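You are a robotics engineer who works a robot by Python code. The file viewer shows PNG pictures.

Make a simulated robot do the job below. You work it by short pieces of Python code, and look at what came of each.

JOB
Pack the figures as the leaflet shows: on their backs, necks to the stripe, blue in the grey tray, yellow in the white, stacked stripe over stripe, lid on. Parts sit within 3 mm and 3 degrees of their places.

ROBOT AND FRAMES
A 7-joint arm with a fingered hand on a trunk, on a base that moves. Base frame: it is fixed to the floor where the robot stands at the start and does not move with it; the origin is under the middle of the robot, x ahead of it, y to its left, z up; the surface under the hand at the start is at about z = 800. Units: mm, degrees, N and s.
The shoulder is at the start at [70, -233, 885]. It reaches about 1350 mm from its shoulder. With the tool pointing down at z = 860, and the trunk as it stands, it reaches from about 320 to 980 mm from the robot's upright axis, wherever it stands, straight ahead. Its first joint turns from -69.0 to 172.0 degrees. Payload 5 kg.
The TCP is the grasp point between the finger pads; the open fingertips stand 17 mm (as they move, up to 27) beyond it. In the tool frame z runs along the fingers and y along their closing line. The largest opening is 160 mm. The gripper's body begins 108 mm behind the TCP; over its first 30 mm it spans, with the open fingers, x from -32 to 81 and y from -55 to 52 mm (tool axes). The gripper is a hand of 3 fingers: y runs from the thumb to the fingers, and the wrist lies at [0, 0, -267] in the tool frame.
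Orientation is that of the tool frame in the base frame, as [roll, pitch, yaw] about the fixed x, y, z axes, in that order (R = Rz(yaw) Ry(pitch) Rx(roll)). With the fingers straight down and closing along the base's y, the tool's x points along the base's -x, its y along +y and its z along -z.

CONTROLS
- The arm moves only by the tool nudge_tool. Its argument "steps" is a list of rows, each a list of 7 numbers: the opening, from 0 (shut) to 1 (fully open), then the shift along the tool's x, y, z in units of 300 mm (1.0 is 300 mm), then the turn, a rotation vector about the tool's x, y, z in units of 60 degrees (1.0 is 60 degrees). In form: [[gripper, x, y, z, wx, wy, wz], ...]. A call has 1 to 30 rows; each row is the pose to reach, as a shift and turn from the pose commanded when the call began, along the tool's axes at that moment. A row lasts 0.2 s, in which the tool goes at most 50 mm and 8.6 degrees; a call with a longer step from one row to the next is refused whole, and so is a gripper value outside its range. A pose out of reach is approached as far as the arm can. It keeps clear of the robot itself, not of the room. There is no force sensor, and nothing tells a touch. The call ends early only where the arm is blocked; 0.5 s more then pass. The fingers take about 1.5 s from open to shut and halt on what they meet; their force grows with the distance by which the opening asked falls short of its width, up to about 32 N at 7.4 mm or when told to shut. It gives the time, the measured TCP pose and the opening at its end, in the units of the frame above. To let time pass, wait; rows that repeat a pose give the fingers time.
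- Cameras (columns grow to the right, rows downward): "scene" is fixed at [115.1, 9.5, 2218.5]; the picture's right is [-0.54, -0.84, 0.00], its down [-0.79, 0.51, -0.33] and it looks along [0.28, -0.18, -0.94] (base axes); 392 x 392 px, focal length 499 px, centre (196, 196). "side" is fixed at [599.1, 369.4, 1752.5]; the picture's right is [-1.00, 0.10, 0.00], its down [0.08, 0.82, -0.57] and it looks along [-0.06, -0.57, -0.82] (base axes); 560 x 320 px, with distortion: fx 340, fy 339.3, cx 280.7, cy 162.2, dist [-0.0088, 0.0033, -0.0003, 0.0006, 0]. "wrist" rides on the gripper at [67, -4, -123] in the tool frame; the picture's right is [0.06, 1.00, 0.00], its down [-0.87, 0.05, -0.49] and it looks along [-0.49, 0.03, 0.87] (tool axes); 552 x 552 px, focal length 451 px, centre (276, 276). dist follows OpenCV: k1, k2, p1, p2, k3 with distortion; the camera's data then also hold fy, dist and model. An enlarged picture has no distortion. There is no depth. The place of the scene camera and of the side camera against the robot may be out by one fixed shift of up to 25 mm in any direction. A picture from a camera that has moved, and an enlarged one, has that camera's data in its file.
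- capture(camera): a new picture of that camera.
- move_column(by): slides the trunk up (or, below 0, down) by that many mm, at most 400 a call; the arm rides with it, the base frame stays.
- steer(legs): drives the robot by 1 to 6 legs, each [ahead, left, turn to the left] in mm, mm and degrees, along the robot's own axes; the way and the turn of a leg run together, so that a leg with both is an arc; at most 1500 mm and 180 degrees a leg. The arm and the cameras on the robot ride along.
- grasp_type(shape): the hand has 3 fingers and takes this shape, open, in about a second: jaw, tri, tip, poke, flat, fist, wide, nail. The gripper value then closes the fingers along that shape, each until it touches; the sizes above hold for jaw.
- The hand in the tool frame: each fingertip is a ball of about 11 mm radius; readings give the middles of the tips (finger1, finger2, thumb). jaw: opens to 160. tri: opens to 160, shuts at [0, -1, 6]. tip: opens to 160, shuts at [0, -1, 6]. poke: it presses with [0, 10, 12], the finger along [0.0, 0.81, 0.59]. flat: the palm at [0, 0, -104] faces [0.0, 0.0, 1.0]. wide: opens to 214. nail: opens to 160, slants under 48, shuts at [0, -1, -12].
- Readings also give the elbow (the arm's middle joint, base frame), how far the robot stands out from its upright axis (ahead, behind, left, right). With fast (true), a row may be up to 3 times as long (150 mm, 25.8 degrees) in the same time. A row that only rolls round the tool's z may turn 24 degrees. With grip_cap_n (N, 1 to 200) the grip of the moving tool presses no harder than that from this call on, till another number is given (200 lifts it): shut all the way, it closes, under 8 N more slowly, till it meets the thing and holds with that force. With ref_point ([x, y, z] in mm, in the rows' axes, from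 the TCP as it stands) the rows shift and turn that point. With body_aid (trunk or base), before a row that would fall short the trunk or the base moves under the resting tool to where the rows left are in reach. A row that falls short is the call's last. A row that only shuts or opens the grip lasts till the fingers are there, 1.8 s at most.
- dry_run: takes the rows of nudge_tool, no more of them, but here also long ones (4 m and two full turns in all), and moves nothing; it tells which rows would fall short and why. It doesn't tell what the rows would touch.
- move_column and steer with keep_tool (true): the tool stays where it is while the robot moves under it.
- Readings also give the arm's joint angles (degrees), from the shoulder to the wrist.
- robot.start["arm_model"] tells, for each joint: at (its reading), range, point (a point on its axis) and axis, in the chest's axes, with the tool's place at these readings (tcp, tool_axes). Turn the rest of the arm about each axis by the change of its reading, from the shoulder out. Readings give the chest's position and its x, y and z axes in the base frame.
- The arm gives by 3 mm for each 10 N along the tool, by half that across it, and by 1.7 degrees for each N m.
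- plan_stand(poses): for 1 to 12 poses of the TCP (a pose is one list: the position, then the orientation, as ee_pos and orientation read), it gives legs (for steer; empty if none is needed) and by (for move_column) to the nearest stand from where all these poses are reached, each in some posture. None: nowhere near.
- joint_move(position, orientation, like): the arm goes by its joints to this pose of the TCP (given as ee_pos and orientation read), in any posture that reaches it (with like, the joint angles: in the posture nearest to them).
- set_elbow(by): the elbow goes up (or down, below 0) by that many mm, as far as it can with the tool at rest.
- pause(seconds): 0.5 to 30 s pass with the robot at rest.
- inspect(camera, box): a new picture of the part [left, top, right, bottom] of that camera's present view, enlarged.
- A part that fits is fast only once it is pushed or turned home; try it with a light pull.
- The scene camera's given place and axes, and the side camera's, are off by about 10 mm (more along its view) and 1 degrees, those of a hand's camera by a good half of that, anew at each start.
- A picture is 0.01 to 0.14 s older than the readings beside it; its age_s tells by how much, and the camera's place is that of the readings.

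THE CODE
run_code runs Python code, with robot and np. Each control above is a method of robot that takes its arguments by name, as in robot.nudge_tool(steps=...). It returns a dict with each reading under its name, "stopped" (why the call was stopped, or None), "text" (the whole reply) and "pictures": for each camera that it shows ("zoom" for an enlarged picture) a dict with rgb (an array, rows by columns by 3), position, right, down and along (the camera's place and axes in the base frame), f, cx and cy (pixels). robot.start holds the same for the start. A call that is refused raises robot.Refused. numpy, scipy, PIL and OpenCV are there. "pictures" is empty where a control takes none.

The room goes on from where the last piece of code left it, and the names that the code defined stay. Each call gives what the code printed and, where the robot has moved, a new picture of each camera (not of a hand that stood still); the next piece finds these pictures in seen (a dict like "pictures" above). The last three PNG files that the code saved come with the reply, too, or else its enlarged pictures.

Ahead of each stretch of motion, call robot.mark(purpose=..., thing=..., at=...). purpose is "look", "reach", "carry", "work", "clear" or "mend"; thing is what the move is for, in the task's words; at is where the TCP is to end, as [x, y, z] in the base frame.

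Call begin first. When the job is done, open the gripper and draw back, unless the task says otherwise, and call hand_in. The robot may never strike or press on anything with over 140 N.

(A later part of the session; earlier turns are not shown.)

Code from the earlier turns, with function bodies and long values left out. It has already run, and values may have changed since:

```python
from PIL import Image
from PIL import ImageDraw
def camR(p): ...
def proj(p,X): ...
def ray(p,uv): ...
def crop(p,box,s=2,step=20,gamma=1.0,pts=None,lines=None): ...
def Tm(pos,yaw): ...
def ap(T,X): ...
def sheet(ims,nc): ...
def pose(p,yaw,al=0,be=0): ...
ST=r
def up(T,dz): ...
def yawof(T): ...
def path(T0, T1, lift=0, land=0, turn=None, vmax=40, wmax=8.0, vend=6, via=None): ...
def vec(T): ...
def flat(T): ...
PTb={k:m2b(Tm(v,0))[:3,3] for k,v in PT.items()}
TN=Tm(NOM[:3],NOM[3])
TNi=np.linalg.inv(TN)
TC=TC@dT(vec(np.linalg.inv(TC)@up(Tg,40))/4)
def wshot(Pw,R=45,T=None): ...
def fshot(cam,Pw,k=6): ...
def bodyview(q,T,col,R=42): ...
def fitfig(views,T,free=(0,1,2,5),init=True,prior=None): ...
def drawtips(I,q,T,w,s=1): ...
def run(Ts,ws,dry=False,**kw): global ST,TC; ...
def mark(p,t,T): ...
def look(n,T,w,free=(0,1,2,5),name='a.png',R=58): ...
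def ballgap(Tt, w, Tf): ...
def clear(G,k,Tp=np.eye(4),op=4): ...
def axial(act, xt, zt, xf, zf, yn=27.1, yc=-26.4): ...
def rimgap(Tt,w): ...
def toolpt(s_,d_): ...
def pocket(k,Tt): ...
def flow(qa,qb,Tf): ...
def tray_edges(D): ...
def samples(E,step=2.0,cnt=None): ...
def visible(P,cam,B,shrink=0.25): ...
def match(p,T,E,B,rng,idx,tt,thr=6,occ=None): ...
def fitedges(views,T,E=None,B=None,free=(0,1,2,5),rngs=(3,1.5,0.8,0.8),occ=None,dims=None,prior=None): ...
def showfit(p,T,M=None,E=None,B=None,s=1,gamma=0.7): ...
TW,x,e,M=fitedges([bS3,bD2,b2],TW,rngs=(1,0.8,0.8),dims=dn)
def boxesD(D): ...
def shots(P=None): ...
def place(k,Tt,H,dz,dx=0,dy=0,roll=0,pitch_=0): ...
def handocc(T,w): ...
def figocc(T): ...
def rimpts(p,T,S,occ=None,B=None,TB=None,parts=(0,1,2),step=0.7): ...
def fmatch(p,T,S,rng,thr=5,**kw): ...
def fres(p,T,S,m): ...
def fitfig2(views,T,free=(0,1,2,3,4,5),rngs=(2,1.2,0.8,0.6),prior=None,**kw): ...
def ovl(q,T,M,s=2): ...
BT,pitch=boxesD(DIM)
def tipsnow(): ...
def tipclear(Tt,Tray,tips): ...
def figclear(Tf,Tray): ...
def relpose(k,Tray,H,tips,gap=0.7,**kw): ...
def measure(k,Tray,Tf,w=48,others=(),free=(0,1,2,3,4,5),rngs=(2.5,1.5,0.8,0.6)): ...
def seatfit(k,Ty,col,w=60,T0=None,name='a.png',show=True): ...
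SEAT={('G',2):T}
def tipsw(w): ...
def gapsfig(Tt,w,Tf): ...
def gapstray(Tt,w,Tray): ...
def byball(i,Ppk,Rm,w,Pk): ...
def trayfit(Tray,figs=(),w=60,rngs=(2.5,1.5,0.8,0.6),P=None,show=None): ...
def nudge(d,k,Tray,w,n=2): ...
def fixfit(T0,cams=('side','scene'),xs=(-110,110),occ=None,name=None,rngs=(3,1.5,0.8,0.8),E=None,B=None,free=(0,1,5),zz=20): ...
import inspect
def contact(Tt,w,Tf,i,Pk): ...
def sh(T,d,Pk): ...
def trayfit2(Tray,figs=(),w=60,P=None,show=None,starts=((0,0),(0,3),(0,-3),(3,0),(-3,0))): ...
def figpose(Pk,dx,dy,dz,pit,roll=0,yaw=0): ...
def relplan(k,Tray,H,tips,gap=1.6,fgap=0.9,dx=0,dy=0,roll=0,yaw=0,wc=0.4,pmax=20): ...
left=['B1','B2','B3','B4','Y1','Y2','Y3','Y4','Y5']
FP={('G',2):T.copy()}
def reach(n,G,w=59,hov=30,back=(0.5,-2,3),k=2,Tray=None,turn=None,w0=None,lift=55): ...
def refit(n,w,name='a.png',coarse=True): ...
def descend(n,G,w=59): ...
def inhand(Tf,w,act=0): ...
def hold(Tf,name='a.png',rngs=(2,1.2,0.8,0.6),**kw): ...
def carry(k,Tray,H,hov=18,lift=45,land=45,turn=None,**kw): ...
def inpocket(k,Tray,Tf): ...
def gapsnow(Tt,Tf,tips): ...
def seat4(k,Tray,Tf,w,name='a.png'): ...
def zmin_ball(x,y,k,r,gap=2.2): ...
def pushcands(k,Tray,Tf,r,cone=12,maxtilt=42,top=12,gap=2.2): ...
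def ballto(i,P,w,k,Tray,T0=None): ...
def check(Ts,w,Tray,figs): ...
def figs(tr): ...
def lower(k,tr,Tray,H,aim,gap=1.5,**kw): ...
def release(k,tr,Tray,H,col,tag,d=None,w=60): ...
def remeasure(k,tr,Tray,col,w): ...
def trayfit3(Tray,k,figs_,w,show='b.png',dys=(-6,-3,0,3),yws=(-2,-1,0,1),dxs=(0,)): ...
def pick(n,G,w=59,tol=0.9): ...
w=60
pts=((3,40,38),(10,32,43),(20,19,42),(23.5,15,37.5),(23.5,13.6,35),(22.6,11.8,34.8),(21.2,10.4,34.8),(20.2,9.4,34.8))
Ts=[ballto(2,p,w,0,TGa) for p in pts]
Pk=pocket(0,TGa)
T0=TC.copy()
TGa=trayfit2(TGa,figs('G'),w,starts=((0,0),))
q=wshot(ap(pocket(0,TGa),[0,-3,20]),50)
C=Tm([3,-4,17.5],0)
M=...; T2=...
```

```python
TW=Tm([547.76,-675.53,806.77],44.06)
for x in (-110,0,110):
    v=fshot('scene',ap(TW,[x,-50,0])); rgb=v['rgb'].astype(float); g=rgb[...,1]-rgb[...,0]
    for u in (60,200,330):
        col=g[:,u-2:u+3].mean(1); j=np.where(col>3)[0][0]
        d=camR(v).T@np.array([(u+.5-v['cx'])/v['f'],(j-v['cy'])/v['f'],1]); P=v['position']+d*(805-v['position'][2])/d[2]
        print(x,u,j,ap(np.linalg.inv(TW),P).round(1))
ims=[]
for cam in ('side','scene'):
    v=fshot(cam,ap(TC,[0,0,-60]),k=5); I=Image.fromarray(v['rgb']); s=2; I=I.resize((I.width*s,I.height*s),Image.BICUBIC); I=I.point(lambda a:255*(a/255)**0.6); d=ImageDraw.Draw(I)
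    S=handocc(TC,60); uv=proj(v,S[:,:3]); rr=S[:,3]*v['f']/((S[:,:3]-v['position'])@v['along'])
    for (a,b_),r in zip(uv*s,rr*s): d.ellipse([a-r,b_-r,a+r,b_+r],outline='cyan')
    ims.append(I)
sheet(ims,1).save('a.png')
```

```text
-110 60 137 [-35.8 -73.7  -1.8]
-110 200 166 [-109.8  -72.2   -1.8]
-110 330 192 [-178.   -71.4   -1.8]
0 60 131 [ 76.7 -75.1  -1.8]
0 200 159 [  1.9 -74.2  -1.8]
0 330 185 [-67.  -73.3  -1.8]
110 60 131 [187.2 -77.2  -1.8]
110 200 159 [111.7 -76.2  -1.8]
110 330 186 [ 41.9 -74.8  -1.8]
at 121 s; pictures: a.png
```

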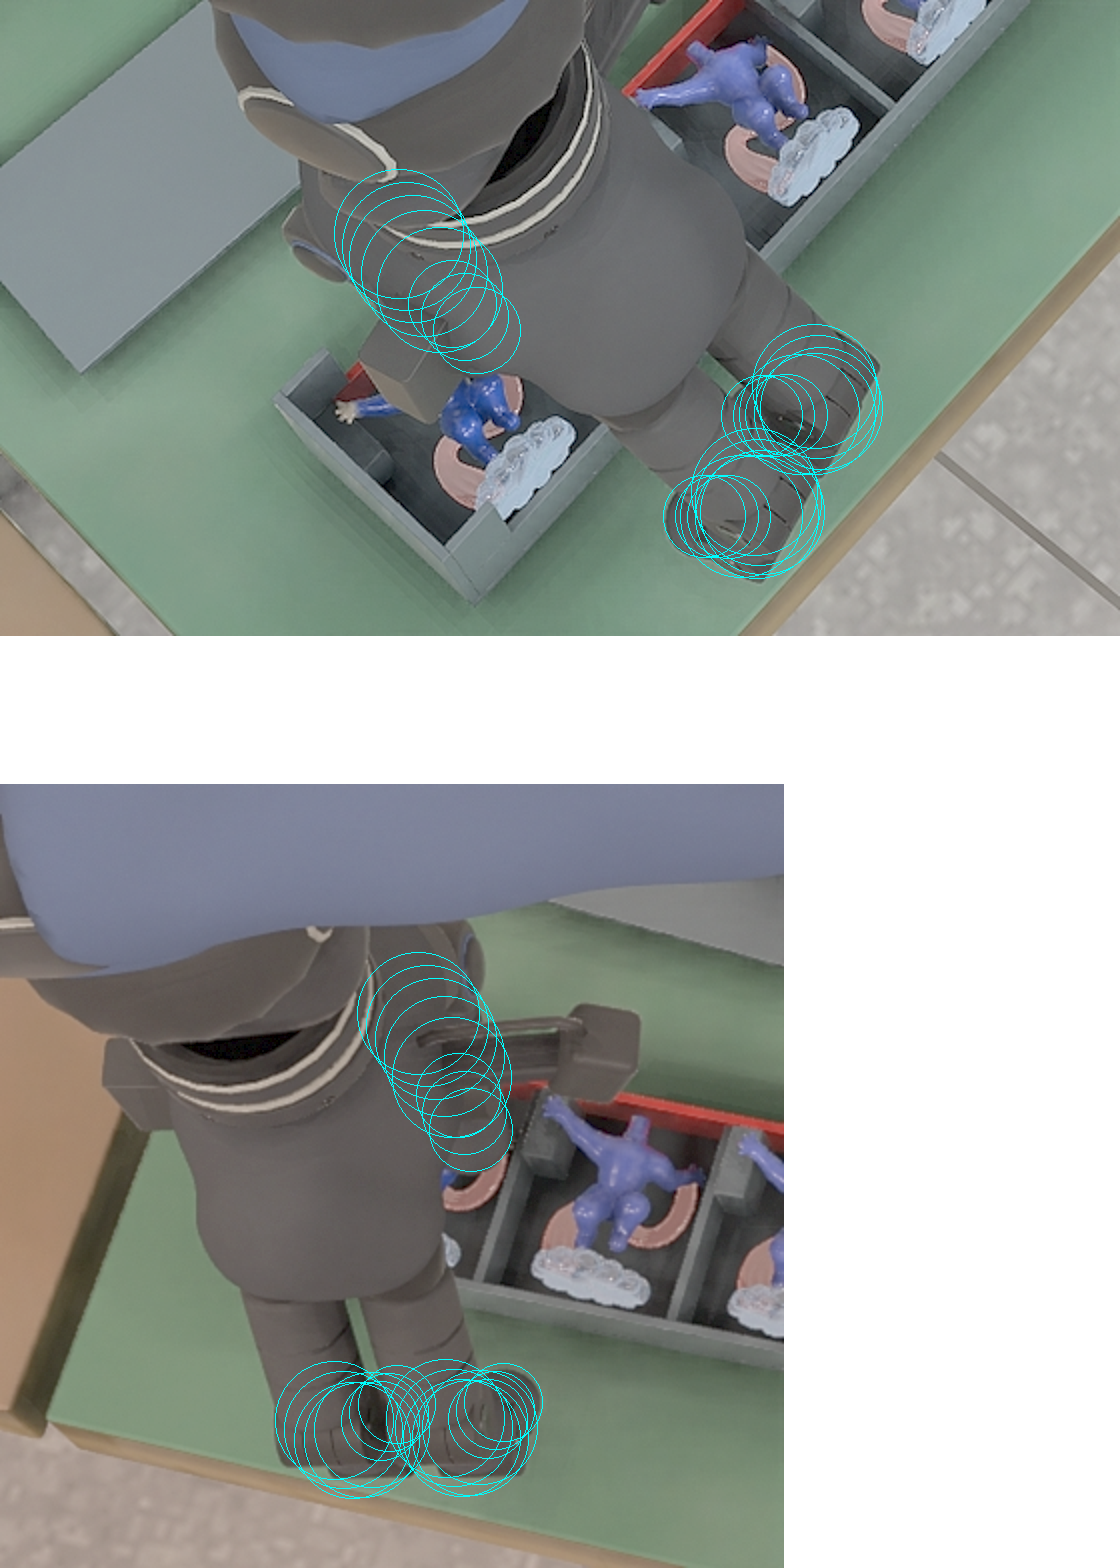

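```python
Ti=np.linalg.inv(TC)
vs={cam:fshot(cam,ap(TC,[0,-60,-65]),k=6) for cam in ('side','scene')}
ims=[crop(v,[0,0,v['rgb'].shape[1],v['rgb'].shape[0]],s=2,step=20,gamma=0.55) for v in vs.values()]
sheet(ims,1).save('a.png')
for cam,v in vs.items(): print(cam,ap(Ti,v['position']).round(0))
print(ST['text'][:200]); print(robot.start.keys())
```

```text
side [-187.  287. -910.]
scene [  376.   498. -1348.]
t: 120.9
ee_pos: [737.8, 84.7, 846.6]
orientation: [179.8, 0.0, -121.9]
width: 60.1
shape: jaw
fingertips: [[14.6, 41.5, 6.1], [-14.8, 40.3, 5.8], [-0.2, -41.7, 4.4]]
joint angles: [102.0, -7.6, -113.
dict_keys(['stopped', 'text', 't', 'ee_pos', 'orientation', 'width', 'shape', 'fingertips', 'joint angles', 'elbow', 'trunk travel left (down, up)', 'robot x, y, heading', 'stands out', 'chest position', 'chest axes', 'pictures', 'arm_model'])
at 121 s; pictures: a.png
```

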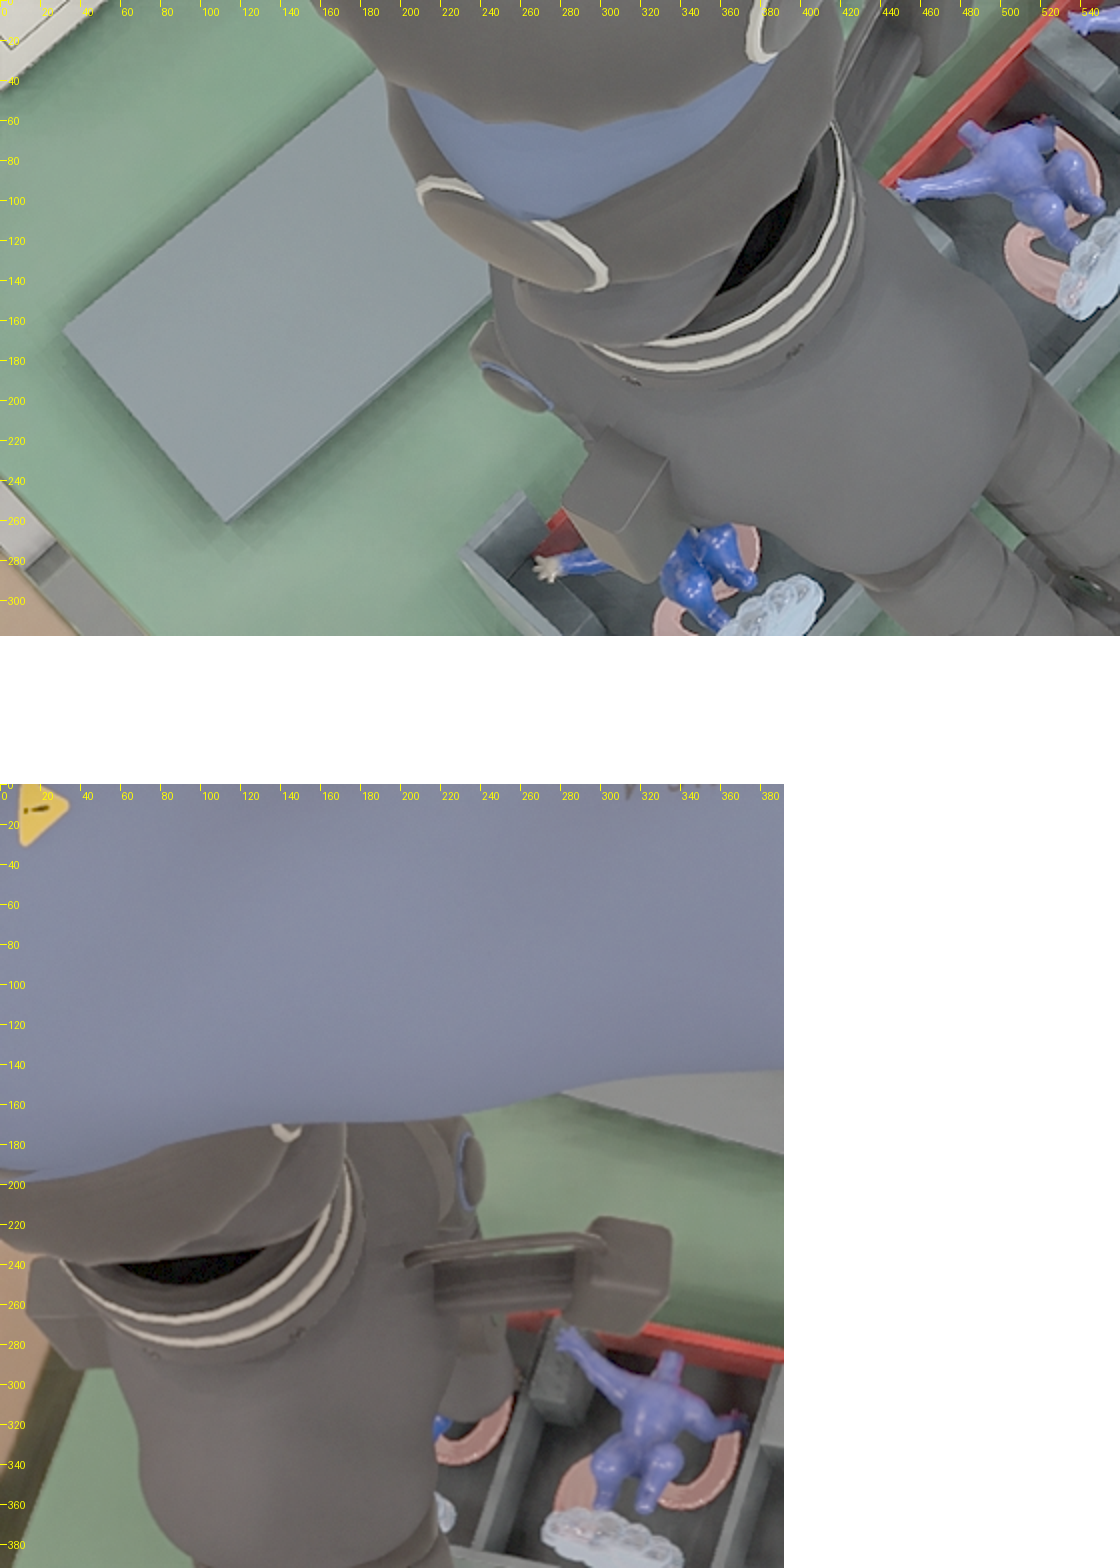

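```python
for cam,uvs in (('side',[(258,194),(236,175)]),('scene',[(235,192),(232,166)])):
    v=vs[cam]; o=ap(Ti,v['position'])
    for uv in uvs:
        d=Ti[:3,:3]@ray(v,uv); print(cam,uv,[(o+d*(z-o[2])/d[2]).round(0).tolist() for z in (-40,-60,-80,-100,-120)])
print(robot.start['text'][:3000])
```

```text
side (258, 194) [[-12.0, -74.0, -40.0], [-16.0, -65.0, -60.0], [-20.0, -57.0, -80.0], [-24.0, -49.0, -100.0], [-28.0, -40.0, -120.0]]
side (236, 175) [[-9.0, -87.0, -40.0], [-13.0, -79.0, -60.0], [-17.0, -70.0, -80.0], [-22.0, -62.0, -100.0], [-26.0, -53.0, -120.0]]
scene (235, 192) [[9.0, -75.0, -40.0], [15.0, -66.0, -60.0], [20.0, -57.0, -80.0], [26.0, -49.0, -100.0], [32.0, -40.0, -120.0]]
scene (232, 166) [[7.0, -88.0, -40.0], [12.0, -79.0, -60.0], [18.0, -70.0, -80.0], [24.0, -61.0, -100.0], [29.0, -52.0, -120.0]]
t: 0.0
ee_pos: [642.7, -263.5, 1080.4]
orientation: [-180.0, -0.1, 179.9]
width: 159.7
shape: jaw
fingertips: [[14.7, 89.8, 7.0], [-15.5, 90.0, 7.2], [-0.2, -91.7, 5.0]]
joint angles: [165.2, 23.9, -142.0, 95.9, -83.7, 61.9, 42.6]
elbow: [232.2, -443.1, 1383.7]
trunk travel left (down, up): [-275.0, 665.0]
robot x, y, heading: [2.5, -1.2, -0.1]
stands out: [705.0, 280.0, 280.0, 542.0]
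chest position: [2.1, -3.0, 883.2]
chest axes: [[1.0, 0.0, -0.003], [0.0, 1.0, 0.0034], [0.003, -0.0034, 1.0]]
at 121 s; pictures: none, as the robot has not moved
```

```python
def traygrip(Tray,z=21.3): return Tray@pose([4.6,0,z],-90)
Tg=traygrip(TW); print(yawof(Tg),ap(np.linalg.inv(TW)@Tg,tipsw(77)).round(1),gapstray(Tg,77,TW))
P0=ap(np.linalg.inv(pocket(0,TGa))@TC,tipsw(60))[2]
pts=(P0+[1.5,1.8,2.5],P0+[3,4,12],(26,18,62),(36,32,78),(44,42,86))
mark('reach','white tray',Tg)
run([ballto(2,p,60,0,TGa) for p in pts],[60,60,64,70,77])
TGa=trayfit2(TGa,figs('G'),77,P=ap(pocket(0,TGa),[25,0,15]),show='b.png')
for k in (1,0):
    T,D,q=seatfit(k,TGa,'B',w=77,show=(k==0)); FP[('G',k)],D=seat4(k,TGa,T,77); SEAT[('G',k)]=D; print(k,D)
```

```text
-45.93999999999998 [[ 53.9  15.   15.3]
 [ 53.9 -15.   15.3]
 [-45.5  -0.   16.3]] [1.3 1.3 1.3]
t 122.5 pos [744.8, 41.9, 896.0] err [-1.2  1.5 -2.1] [ 0.02  0.33 -0.38] w 76.1 tips [[14.2, 48.8, 5.9], [-15.0, 49.3, 6.1], [-0.6, -50.5, 5.5]] q [106, -4, -112, 98, -65, 12, 2] stop None
 tray [ 0.04 -0.19  1.1   0.04 -0.29  0.01] 0.08 [1026, 901, 714, 894, 847]
 pocket 1 (0, 1, 2, 3, 4, 5) [-0.05  0.59 -0.44 -0.8   0.1  -0.87] 0.149 454
 pocket 1 (0, 1, 2, 5) [-0.09  0.6  -0.62 -0.   -0.   -1.14] 0.157 454
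 pocket 1 (0, 1, 5) [ 0.33  0.69  0.65 -0.   -0.   -1.05] 0.183 461
1 [-0.06  0.63 -0.5   0.   -0.   -1.14]
 pocket 0 (0, 1, 2, 3, 4, 5) [ 0.04  0.24  0.17 -1.73  0.57  0.93] 0.155 406
 pocket 0 (0, 1, 2, 5) [-0.37  0.25 -0.53 -0.   -0.   -0.07] 0.154 395
 pocket 0 (0, 1, 5) [ 0.4   0.33  0.65  0.   -0.    0.02] 0.179 408
0 [-0.21  0.25 -0.27 -0.   -0.   -0.08]
at 122 s; pictures: scene, wrist, side, b.png, a.png
```

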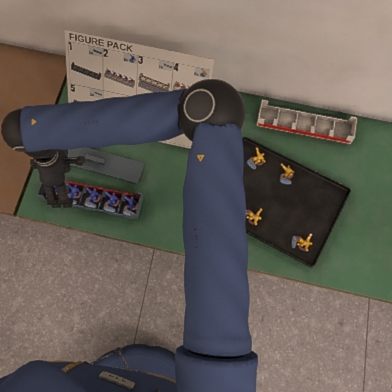

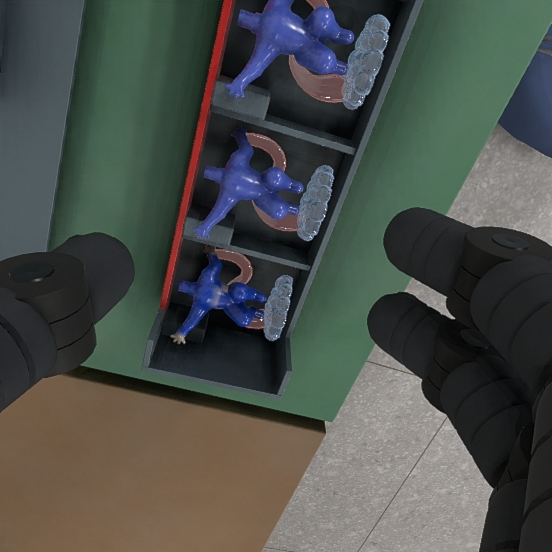

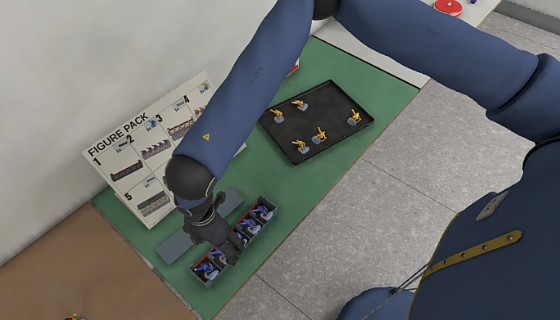

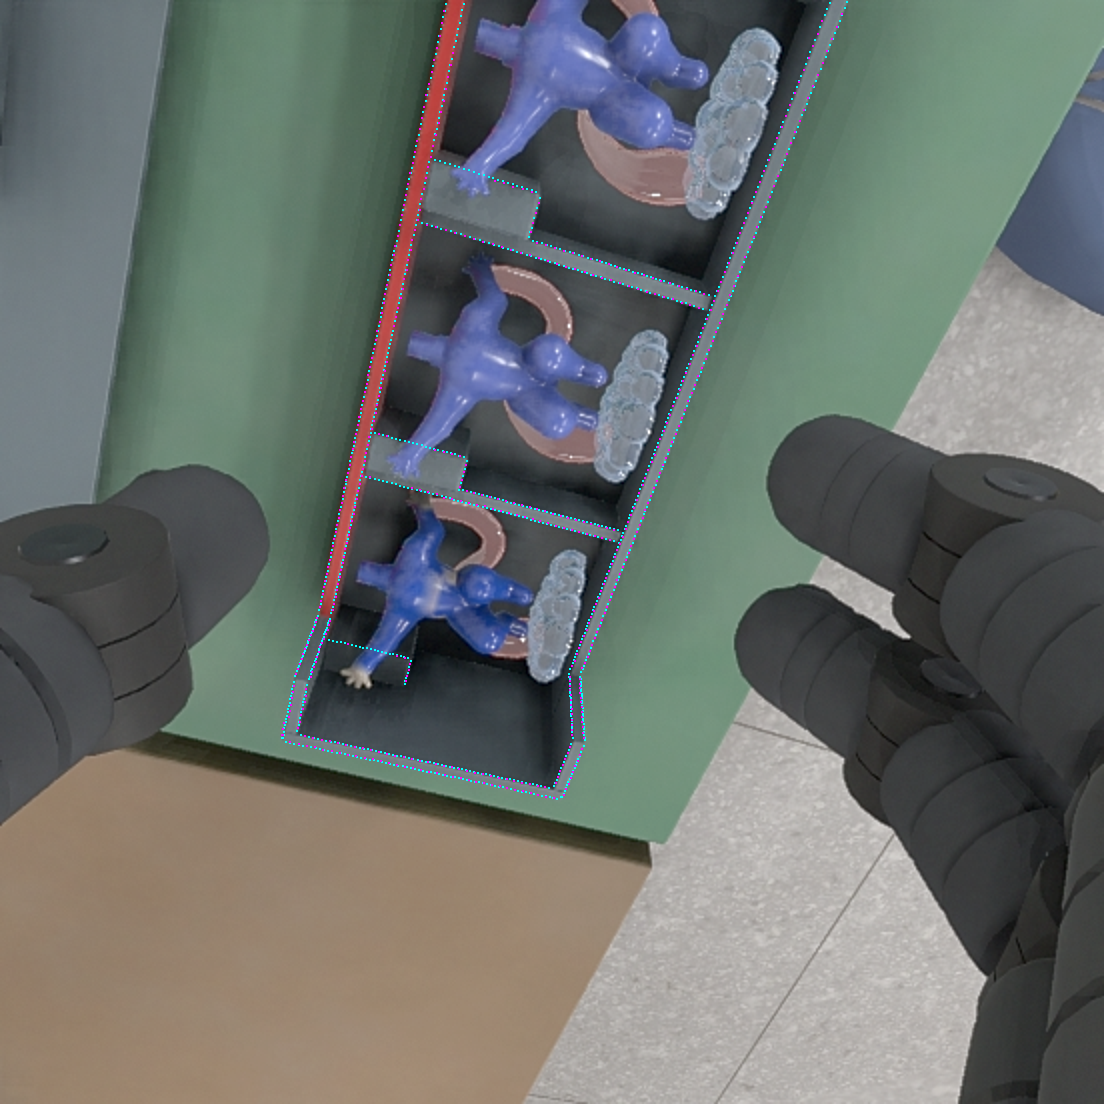

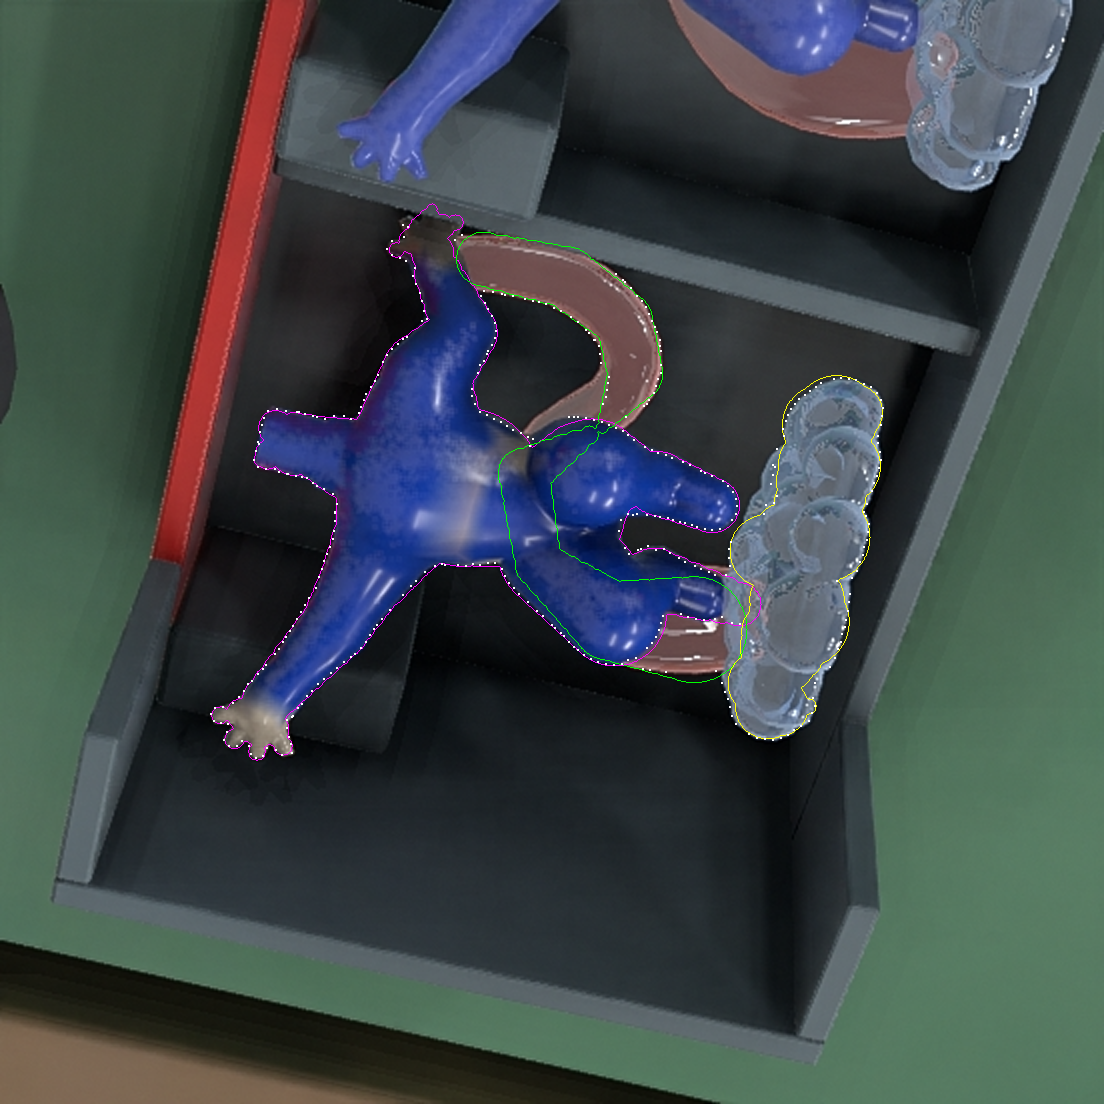

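```python
LQ=np.array([PTb[k] for k in ('pBL','pBR','pTR','pTL')],float)
uu,vv=np.meshgrid(np.linspace(0,1,43),np.linspace(0,1,31)); LP=((LQ[0]*(1-uu[...,None])+LQ[1]*uu[...,None])*(1-vv[...,None])+(LQ[3]*(1-uu[...,None])+LQ[2]*uu[...,None])*vv[...,None]).reshape(-1,3)
WALLP=ap(TW,[0,-74.2,0]); WALLN=TW[:3,:3]@np.array([0.016,1,0])
def handS(w):
    S=[[0,0,-130,58],[0,0,-180,58],[0,0,-230,50],[0,0,-280,52],[0,0,-340,55],[67,-4,-123,22],[0,-w/2-30,-65,22]]
    return np.vstack([np.array(S,float),handocc(np.eye(4),w)])
def roomclear(Ts,w,extra=None):
    S=handS(w) if extra is None else np.vstack([handS(w),extra]); a=[];b=[]
    for t in Ts:
        P=ap(t,S[:,:3]); a.append((np.linalg.norm(P[:,None]-LP,axis=-1).min(1)-S[:,3]).min()); b.append(((P-WALLP)@WALLN-S[:,3]).min())
    print('leaflet',round(min(a)),'wall',round(min(b)),'rows',len(Ts)); return min(a),min(b)
Th=up(Tg,42)
Ts=path(TC,Th,lift=0,land=28,via=[(545,-360,905),(520,-600,905)],vend=10)
a,b=roomclear(Ts,77); assert a>30 and b>10
run(Ts,77,dry=True)
run(Ts,77)
TW=trayfit2(TW,[],77,P=ap(TW,[0,0,15]),show='a.png'); print(vec(TW))
```

```text
leaflet 92 wall 16 rows 23
23 rows: every row is in reach
t 128.0 pos [552.2, -671.2, 869.7] err [ 1.1  1.1 -0.4] [ 0.1  -0.   -0.14] w 76.2 tips [[14.2, 48.8, 5.9], [-15.0, 49.3, 6.1], [-0.6, -50.5, 5.5]] q [101, 34, -122, 63, -70, 19, 34] stop None
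 tray [ 0.92 -0.99 -1.19 -0.36 -0.32 -0.18] 0.08 [1017, 676, 598, 931, 819]
[ 549.11 -675.6   805.58   -0.22   -0.44   43.87]
at 128 s; pictures: scene, wrist, side, a.png
```

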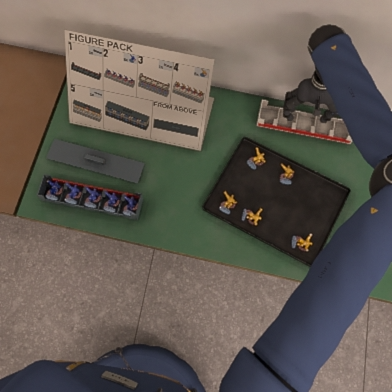

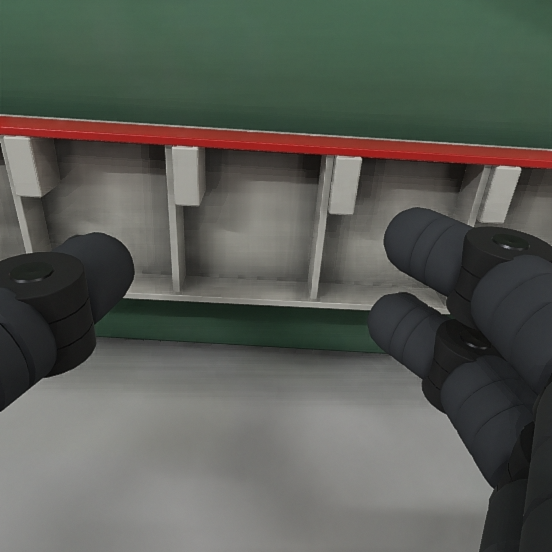

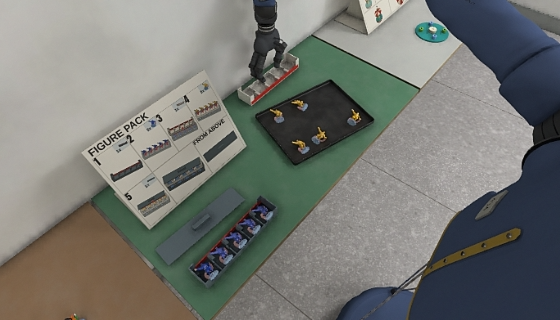

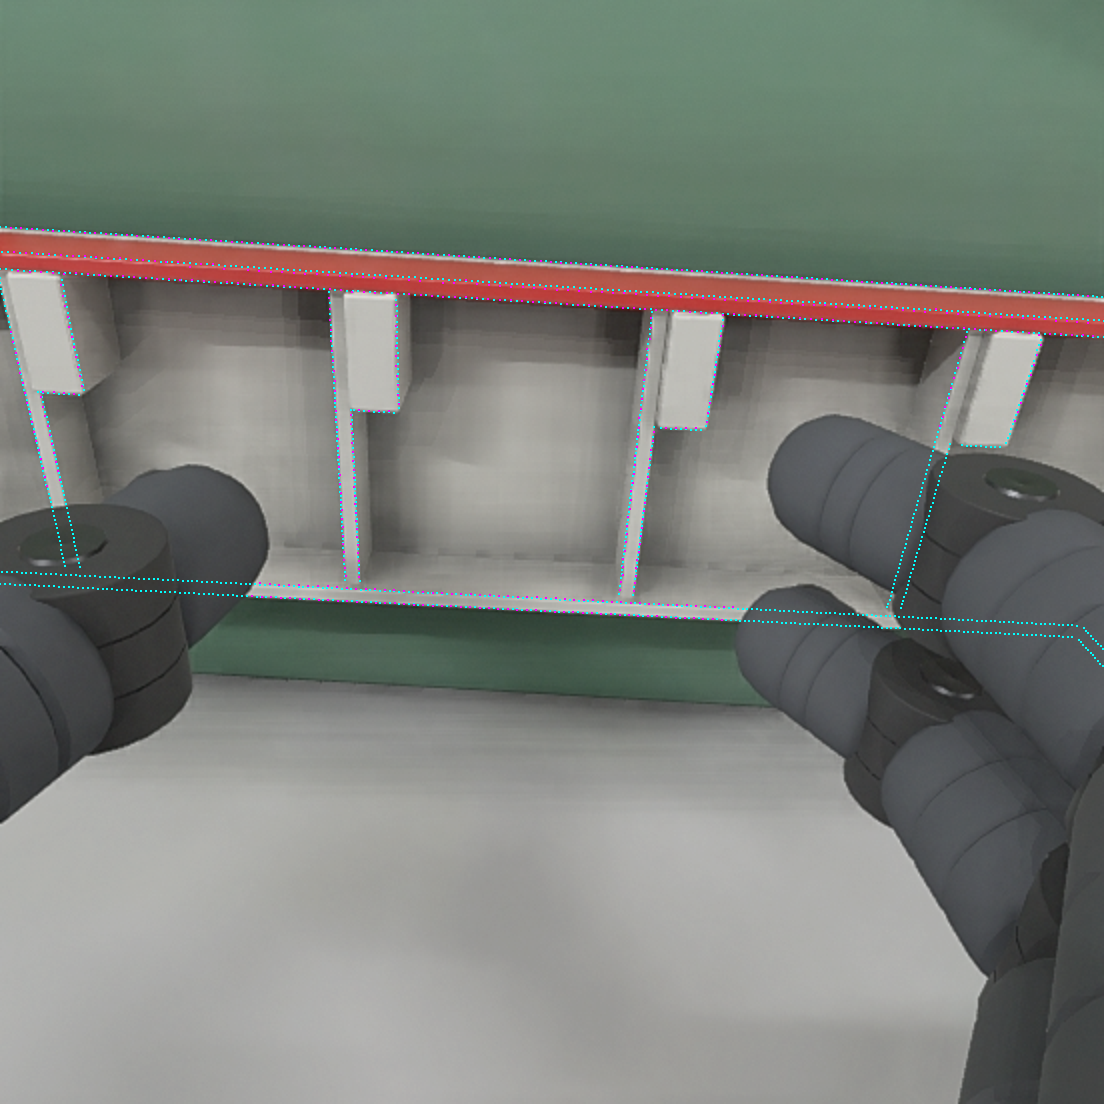

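```python
Tg=traygrip(TW,21.8)
run(path(TC,Tg,land=30,vmax=14,vend=6),77)
TW=trayfit2(TW,[],77,P=ap(TW,[0,0,15]),show='a.png',starts=((0,0),)); print(vec(TW))
print(ap(np.linalg.inv(TW)@TC,tipsw(77)).round(1),gapstray(TC,77,TW))
TGfix=fixfit(flat(TGa),name='b.png',free=(0,1,2,5),occ=np.vstack([figocc(f) for f in figs('G')])); print(vec(TGfix),vec(TGa))
```

```text
t 129.1 pos [552.6, -669.0, 827.6] err [0.4 3.4 0.2] [ 0.11 -0.04 -0.43] w 76.2 tips [[14.2, 48.8, 5.9], [-15.0, 49.3, 6.1], [-0.6, -50.5, 5.5]] q [98, 34, -122, 62, -68, 18, 34] stop None
 tray [-0.17 -1.14 -2.18  0.79 -0.19 -0.17] 0.06 [905]
[ 549.79 -676.54  803.41    0.6    -0.31   43.71]
[[ 54.1  16.5  17.6]
 [ 54.2 -13.5  18. ]
 [-45.3   1.3  19.1]] [3.15 4.   2.75]
 fixed [-0.4   0.07 -0.6   0.29] 0.11 [620, 575, 586, 566]
[ 700.26   -1.27  807.16   -0.     -0.   -135.48] [ 699.92   -1.51  807.76   -0.2     0.18 -135.77]
at 129 s; pictures: scene, wrist, side, a.png, b.png
```

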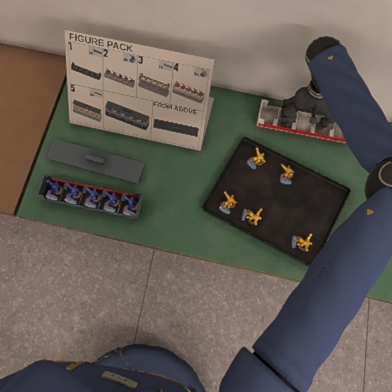

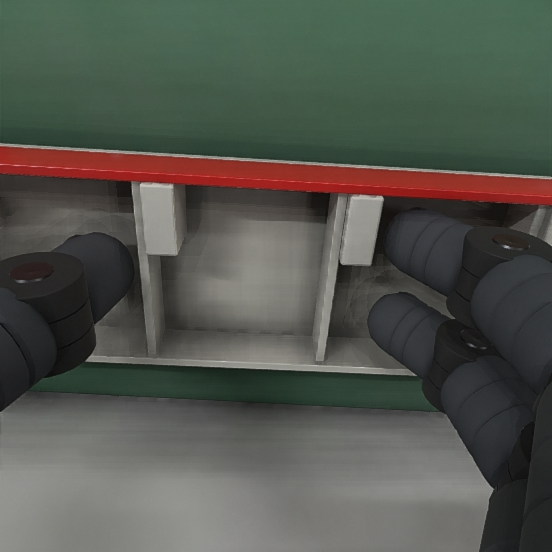

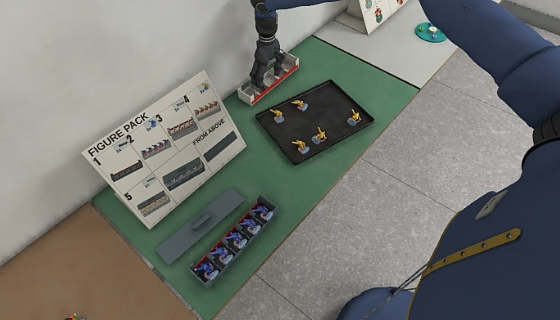

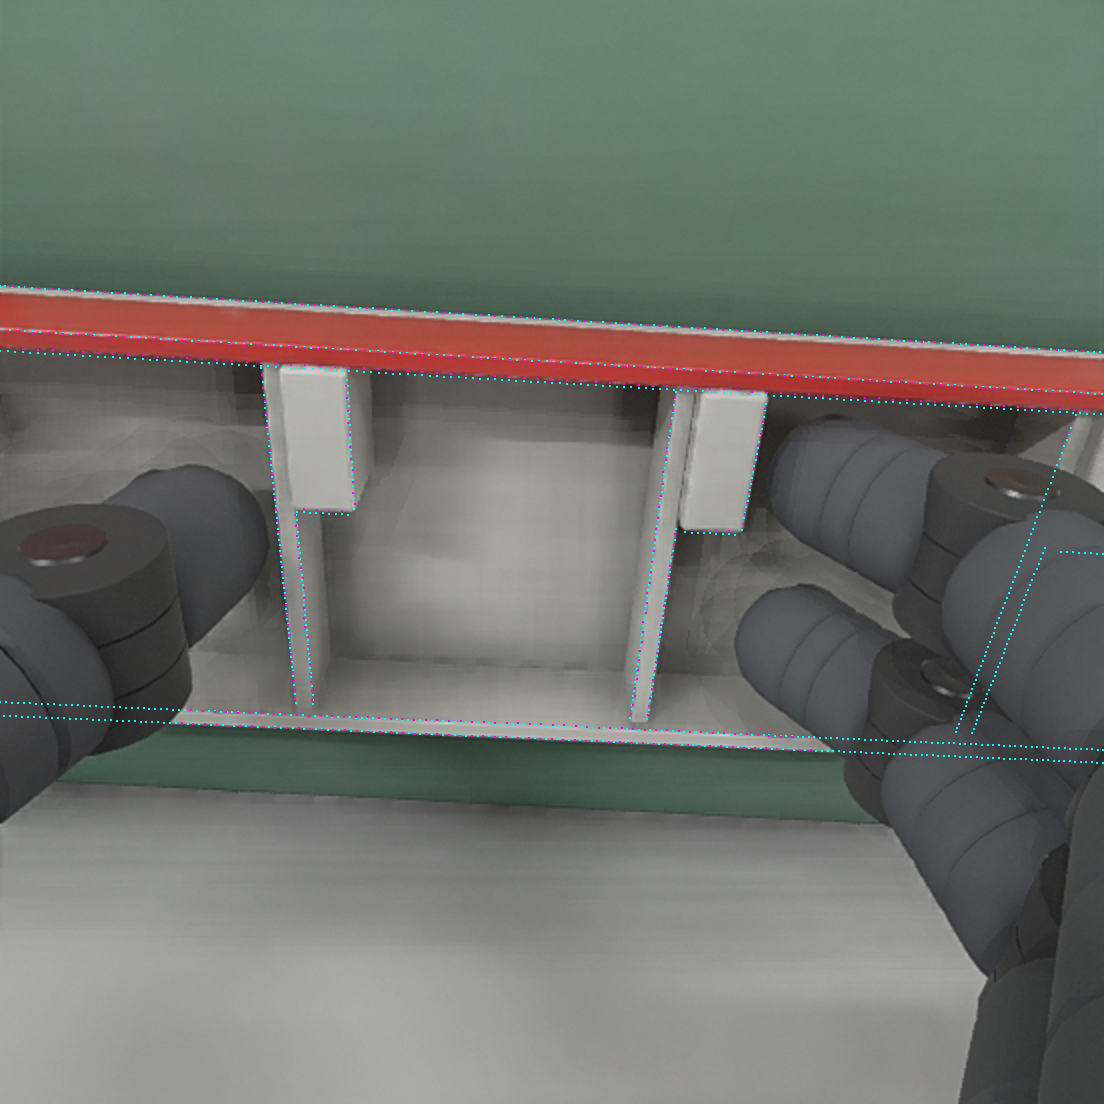

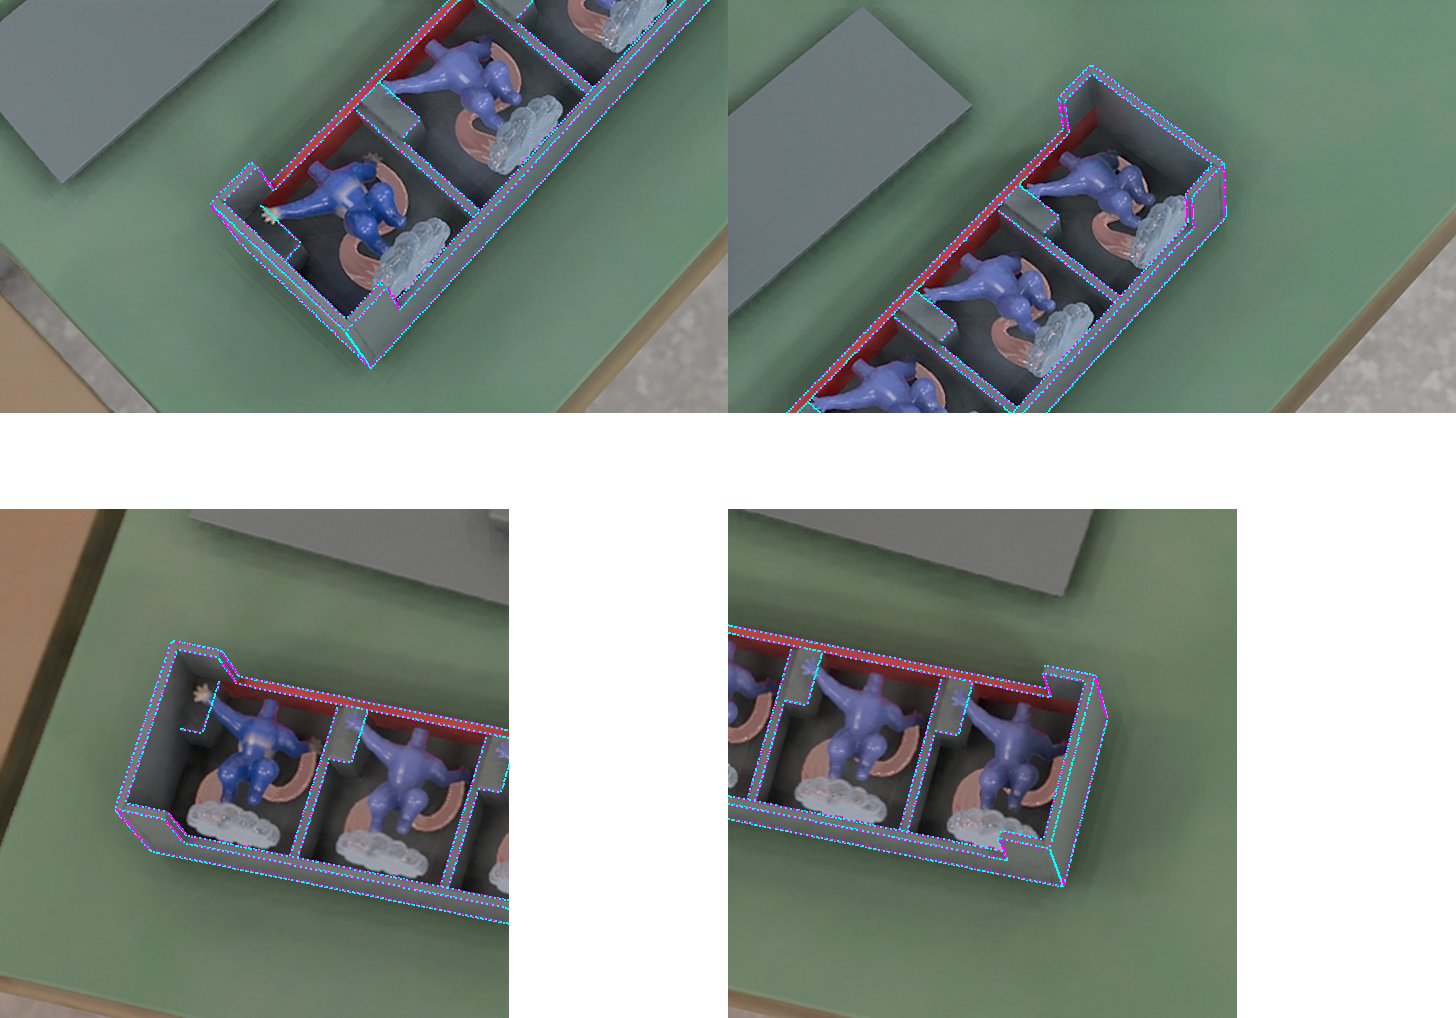

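```python
Tg=traygrip(flat(TW),21.4); Tg[:3,:3]=TC[:3,:3]
run([Tg],77)
TW=trayfit2(TW,[],77,P=ap(TW,[0,0,15]),starts=((0,0),)); print(vec(TW))
P=ap(np.linalg.inv(TW)@TC,tipsw(77)); print(P.round(1),gapstray(TC,77,TW))
if 15.3<P[2,2]<17.4:
    run([TC.copy()]*2,48,grip_cap_n=12)
    TW=trayfit2(TW,[],66,P=ap(TW,[0,0,15]),show='a.png'); print(vec(TW)); print(ap(np.linalg.inv(TW)@TC,tipsnow()).round(1))
```

```text
t 129.5 pos [552.8, -671.5, 828.0] err [-0.3  1.9  3.2] [ 0.01 -0.04 -0.43] w 76.1 tips [[14.2, 48.8, 5.9], [-15.0, 49.3, 6.1], [-0.6, -50.5, 5.5]] q [98, 34, -122, 62, -68, 18, 34] stop None
 tray [-0.03 -0.65 -1.4   0.08  0.07 -0.04] 0.05 [899]
[ 550.22 -677.01  802.      0.65   -0.22   43.67]
[[ 54.   15.9  16.4]
 [ 54.1 -14.1  16.9]
 [-45.3   0.6  17.9]] [2.44 2.89 2.79]
at 130 s; pictures: scene, wrist, side, 512_zoom.png
```

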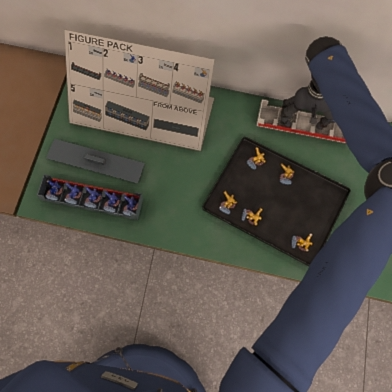

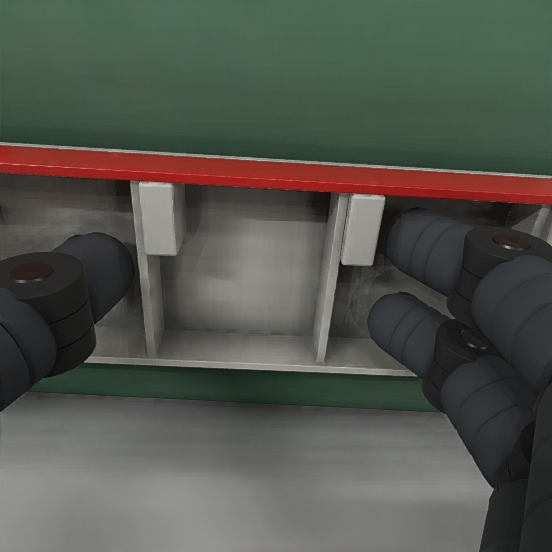

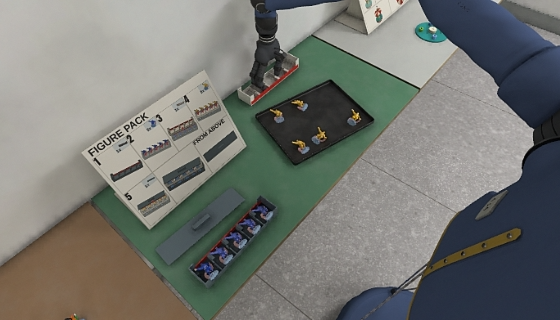

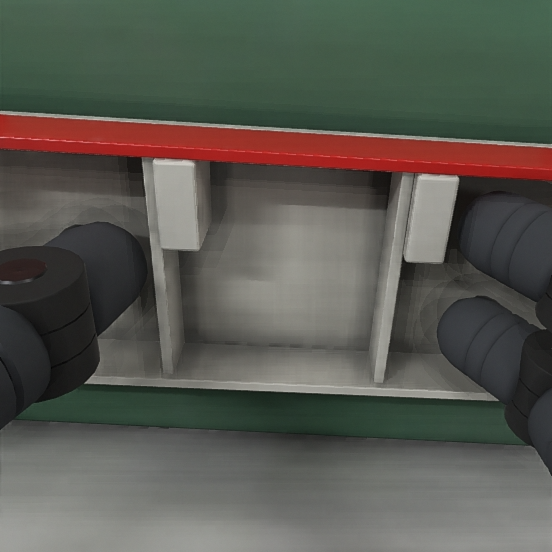

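```python
q=wshot(ap(TW,[0,-20,5]),45); I=crop(q,[0,0,552,552],s=2,step=0,gamma=1.3); d=ImageDraw.Draw(I)
for z,c in ((3,'cyan'),(5,'yellow'),(7,'magenta')):
    P=np.array([[-27.5,8,z],[-27.5,-31,z],[27.5,-31,z],[27.5,25,z]]); uv=proj(q,ap(TW,P))*2
    for a,b_ in zip(uv[:-1],uv[1:]):
        for t in np.linspace(0,1,25): p=a+(b_-a)*t; d.ellipse([p[0]-1,p[1]-1,p[0]+1,p[1]+1],fill=c)
I.save('a.png')
q=wshot(ap(TC,[5,45,5]),35); drawtips(crop(q,[0,0,552,552],s=2,step=0,gamma=0.6),q,TC,76.5,2).save('b.png')
```

```text
at 130 s; pictures: a.png, b.png
```

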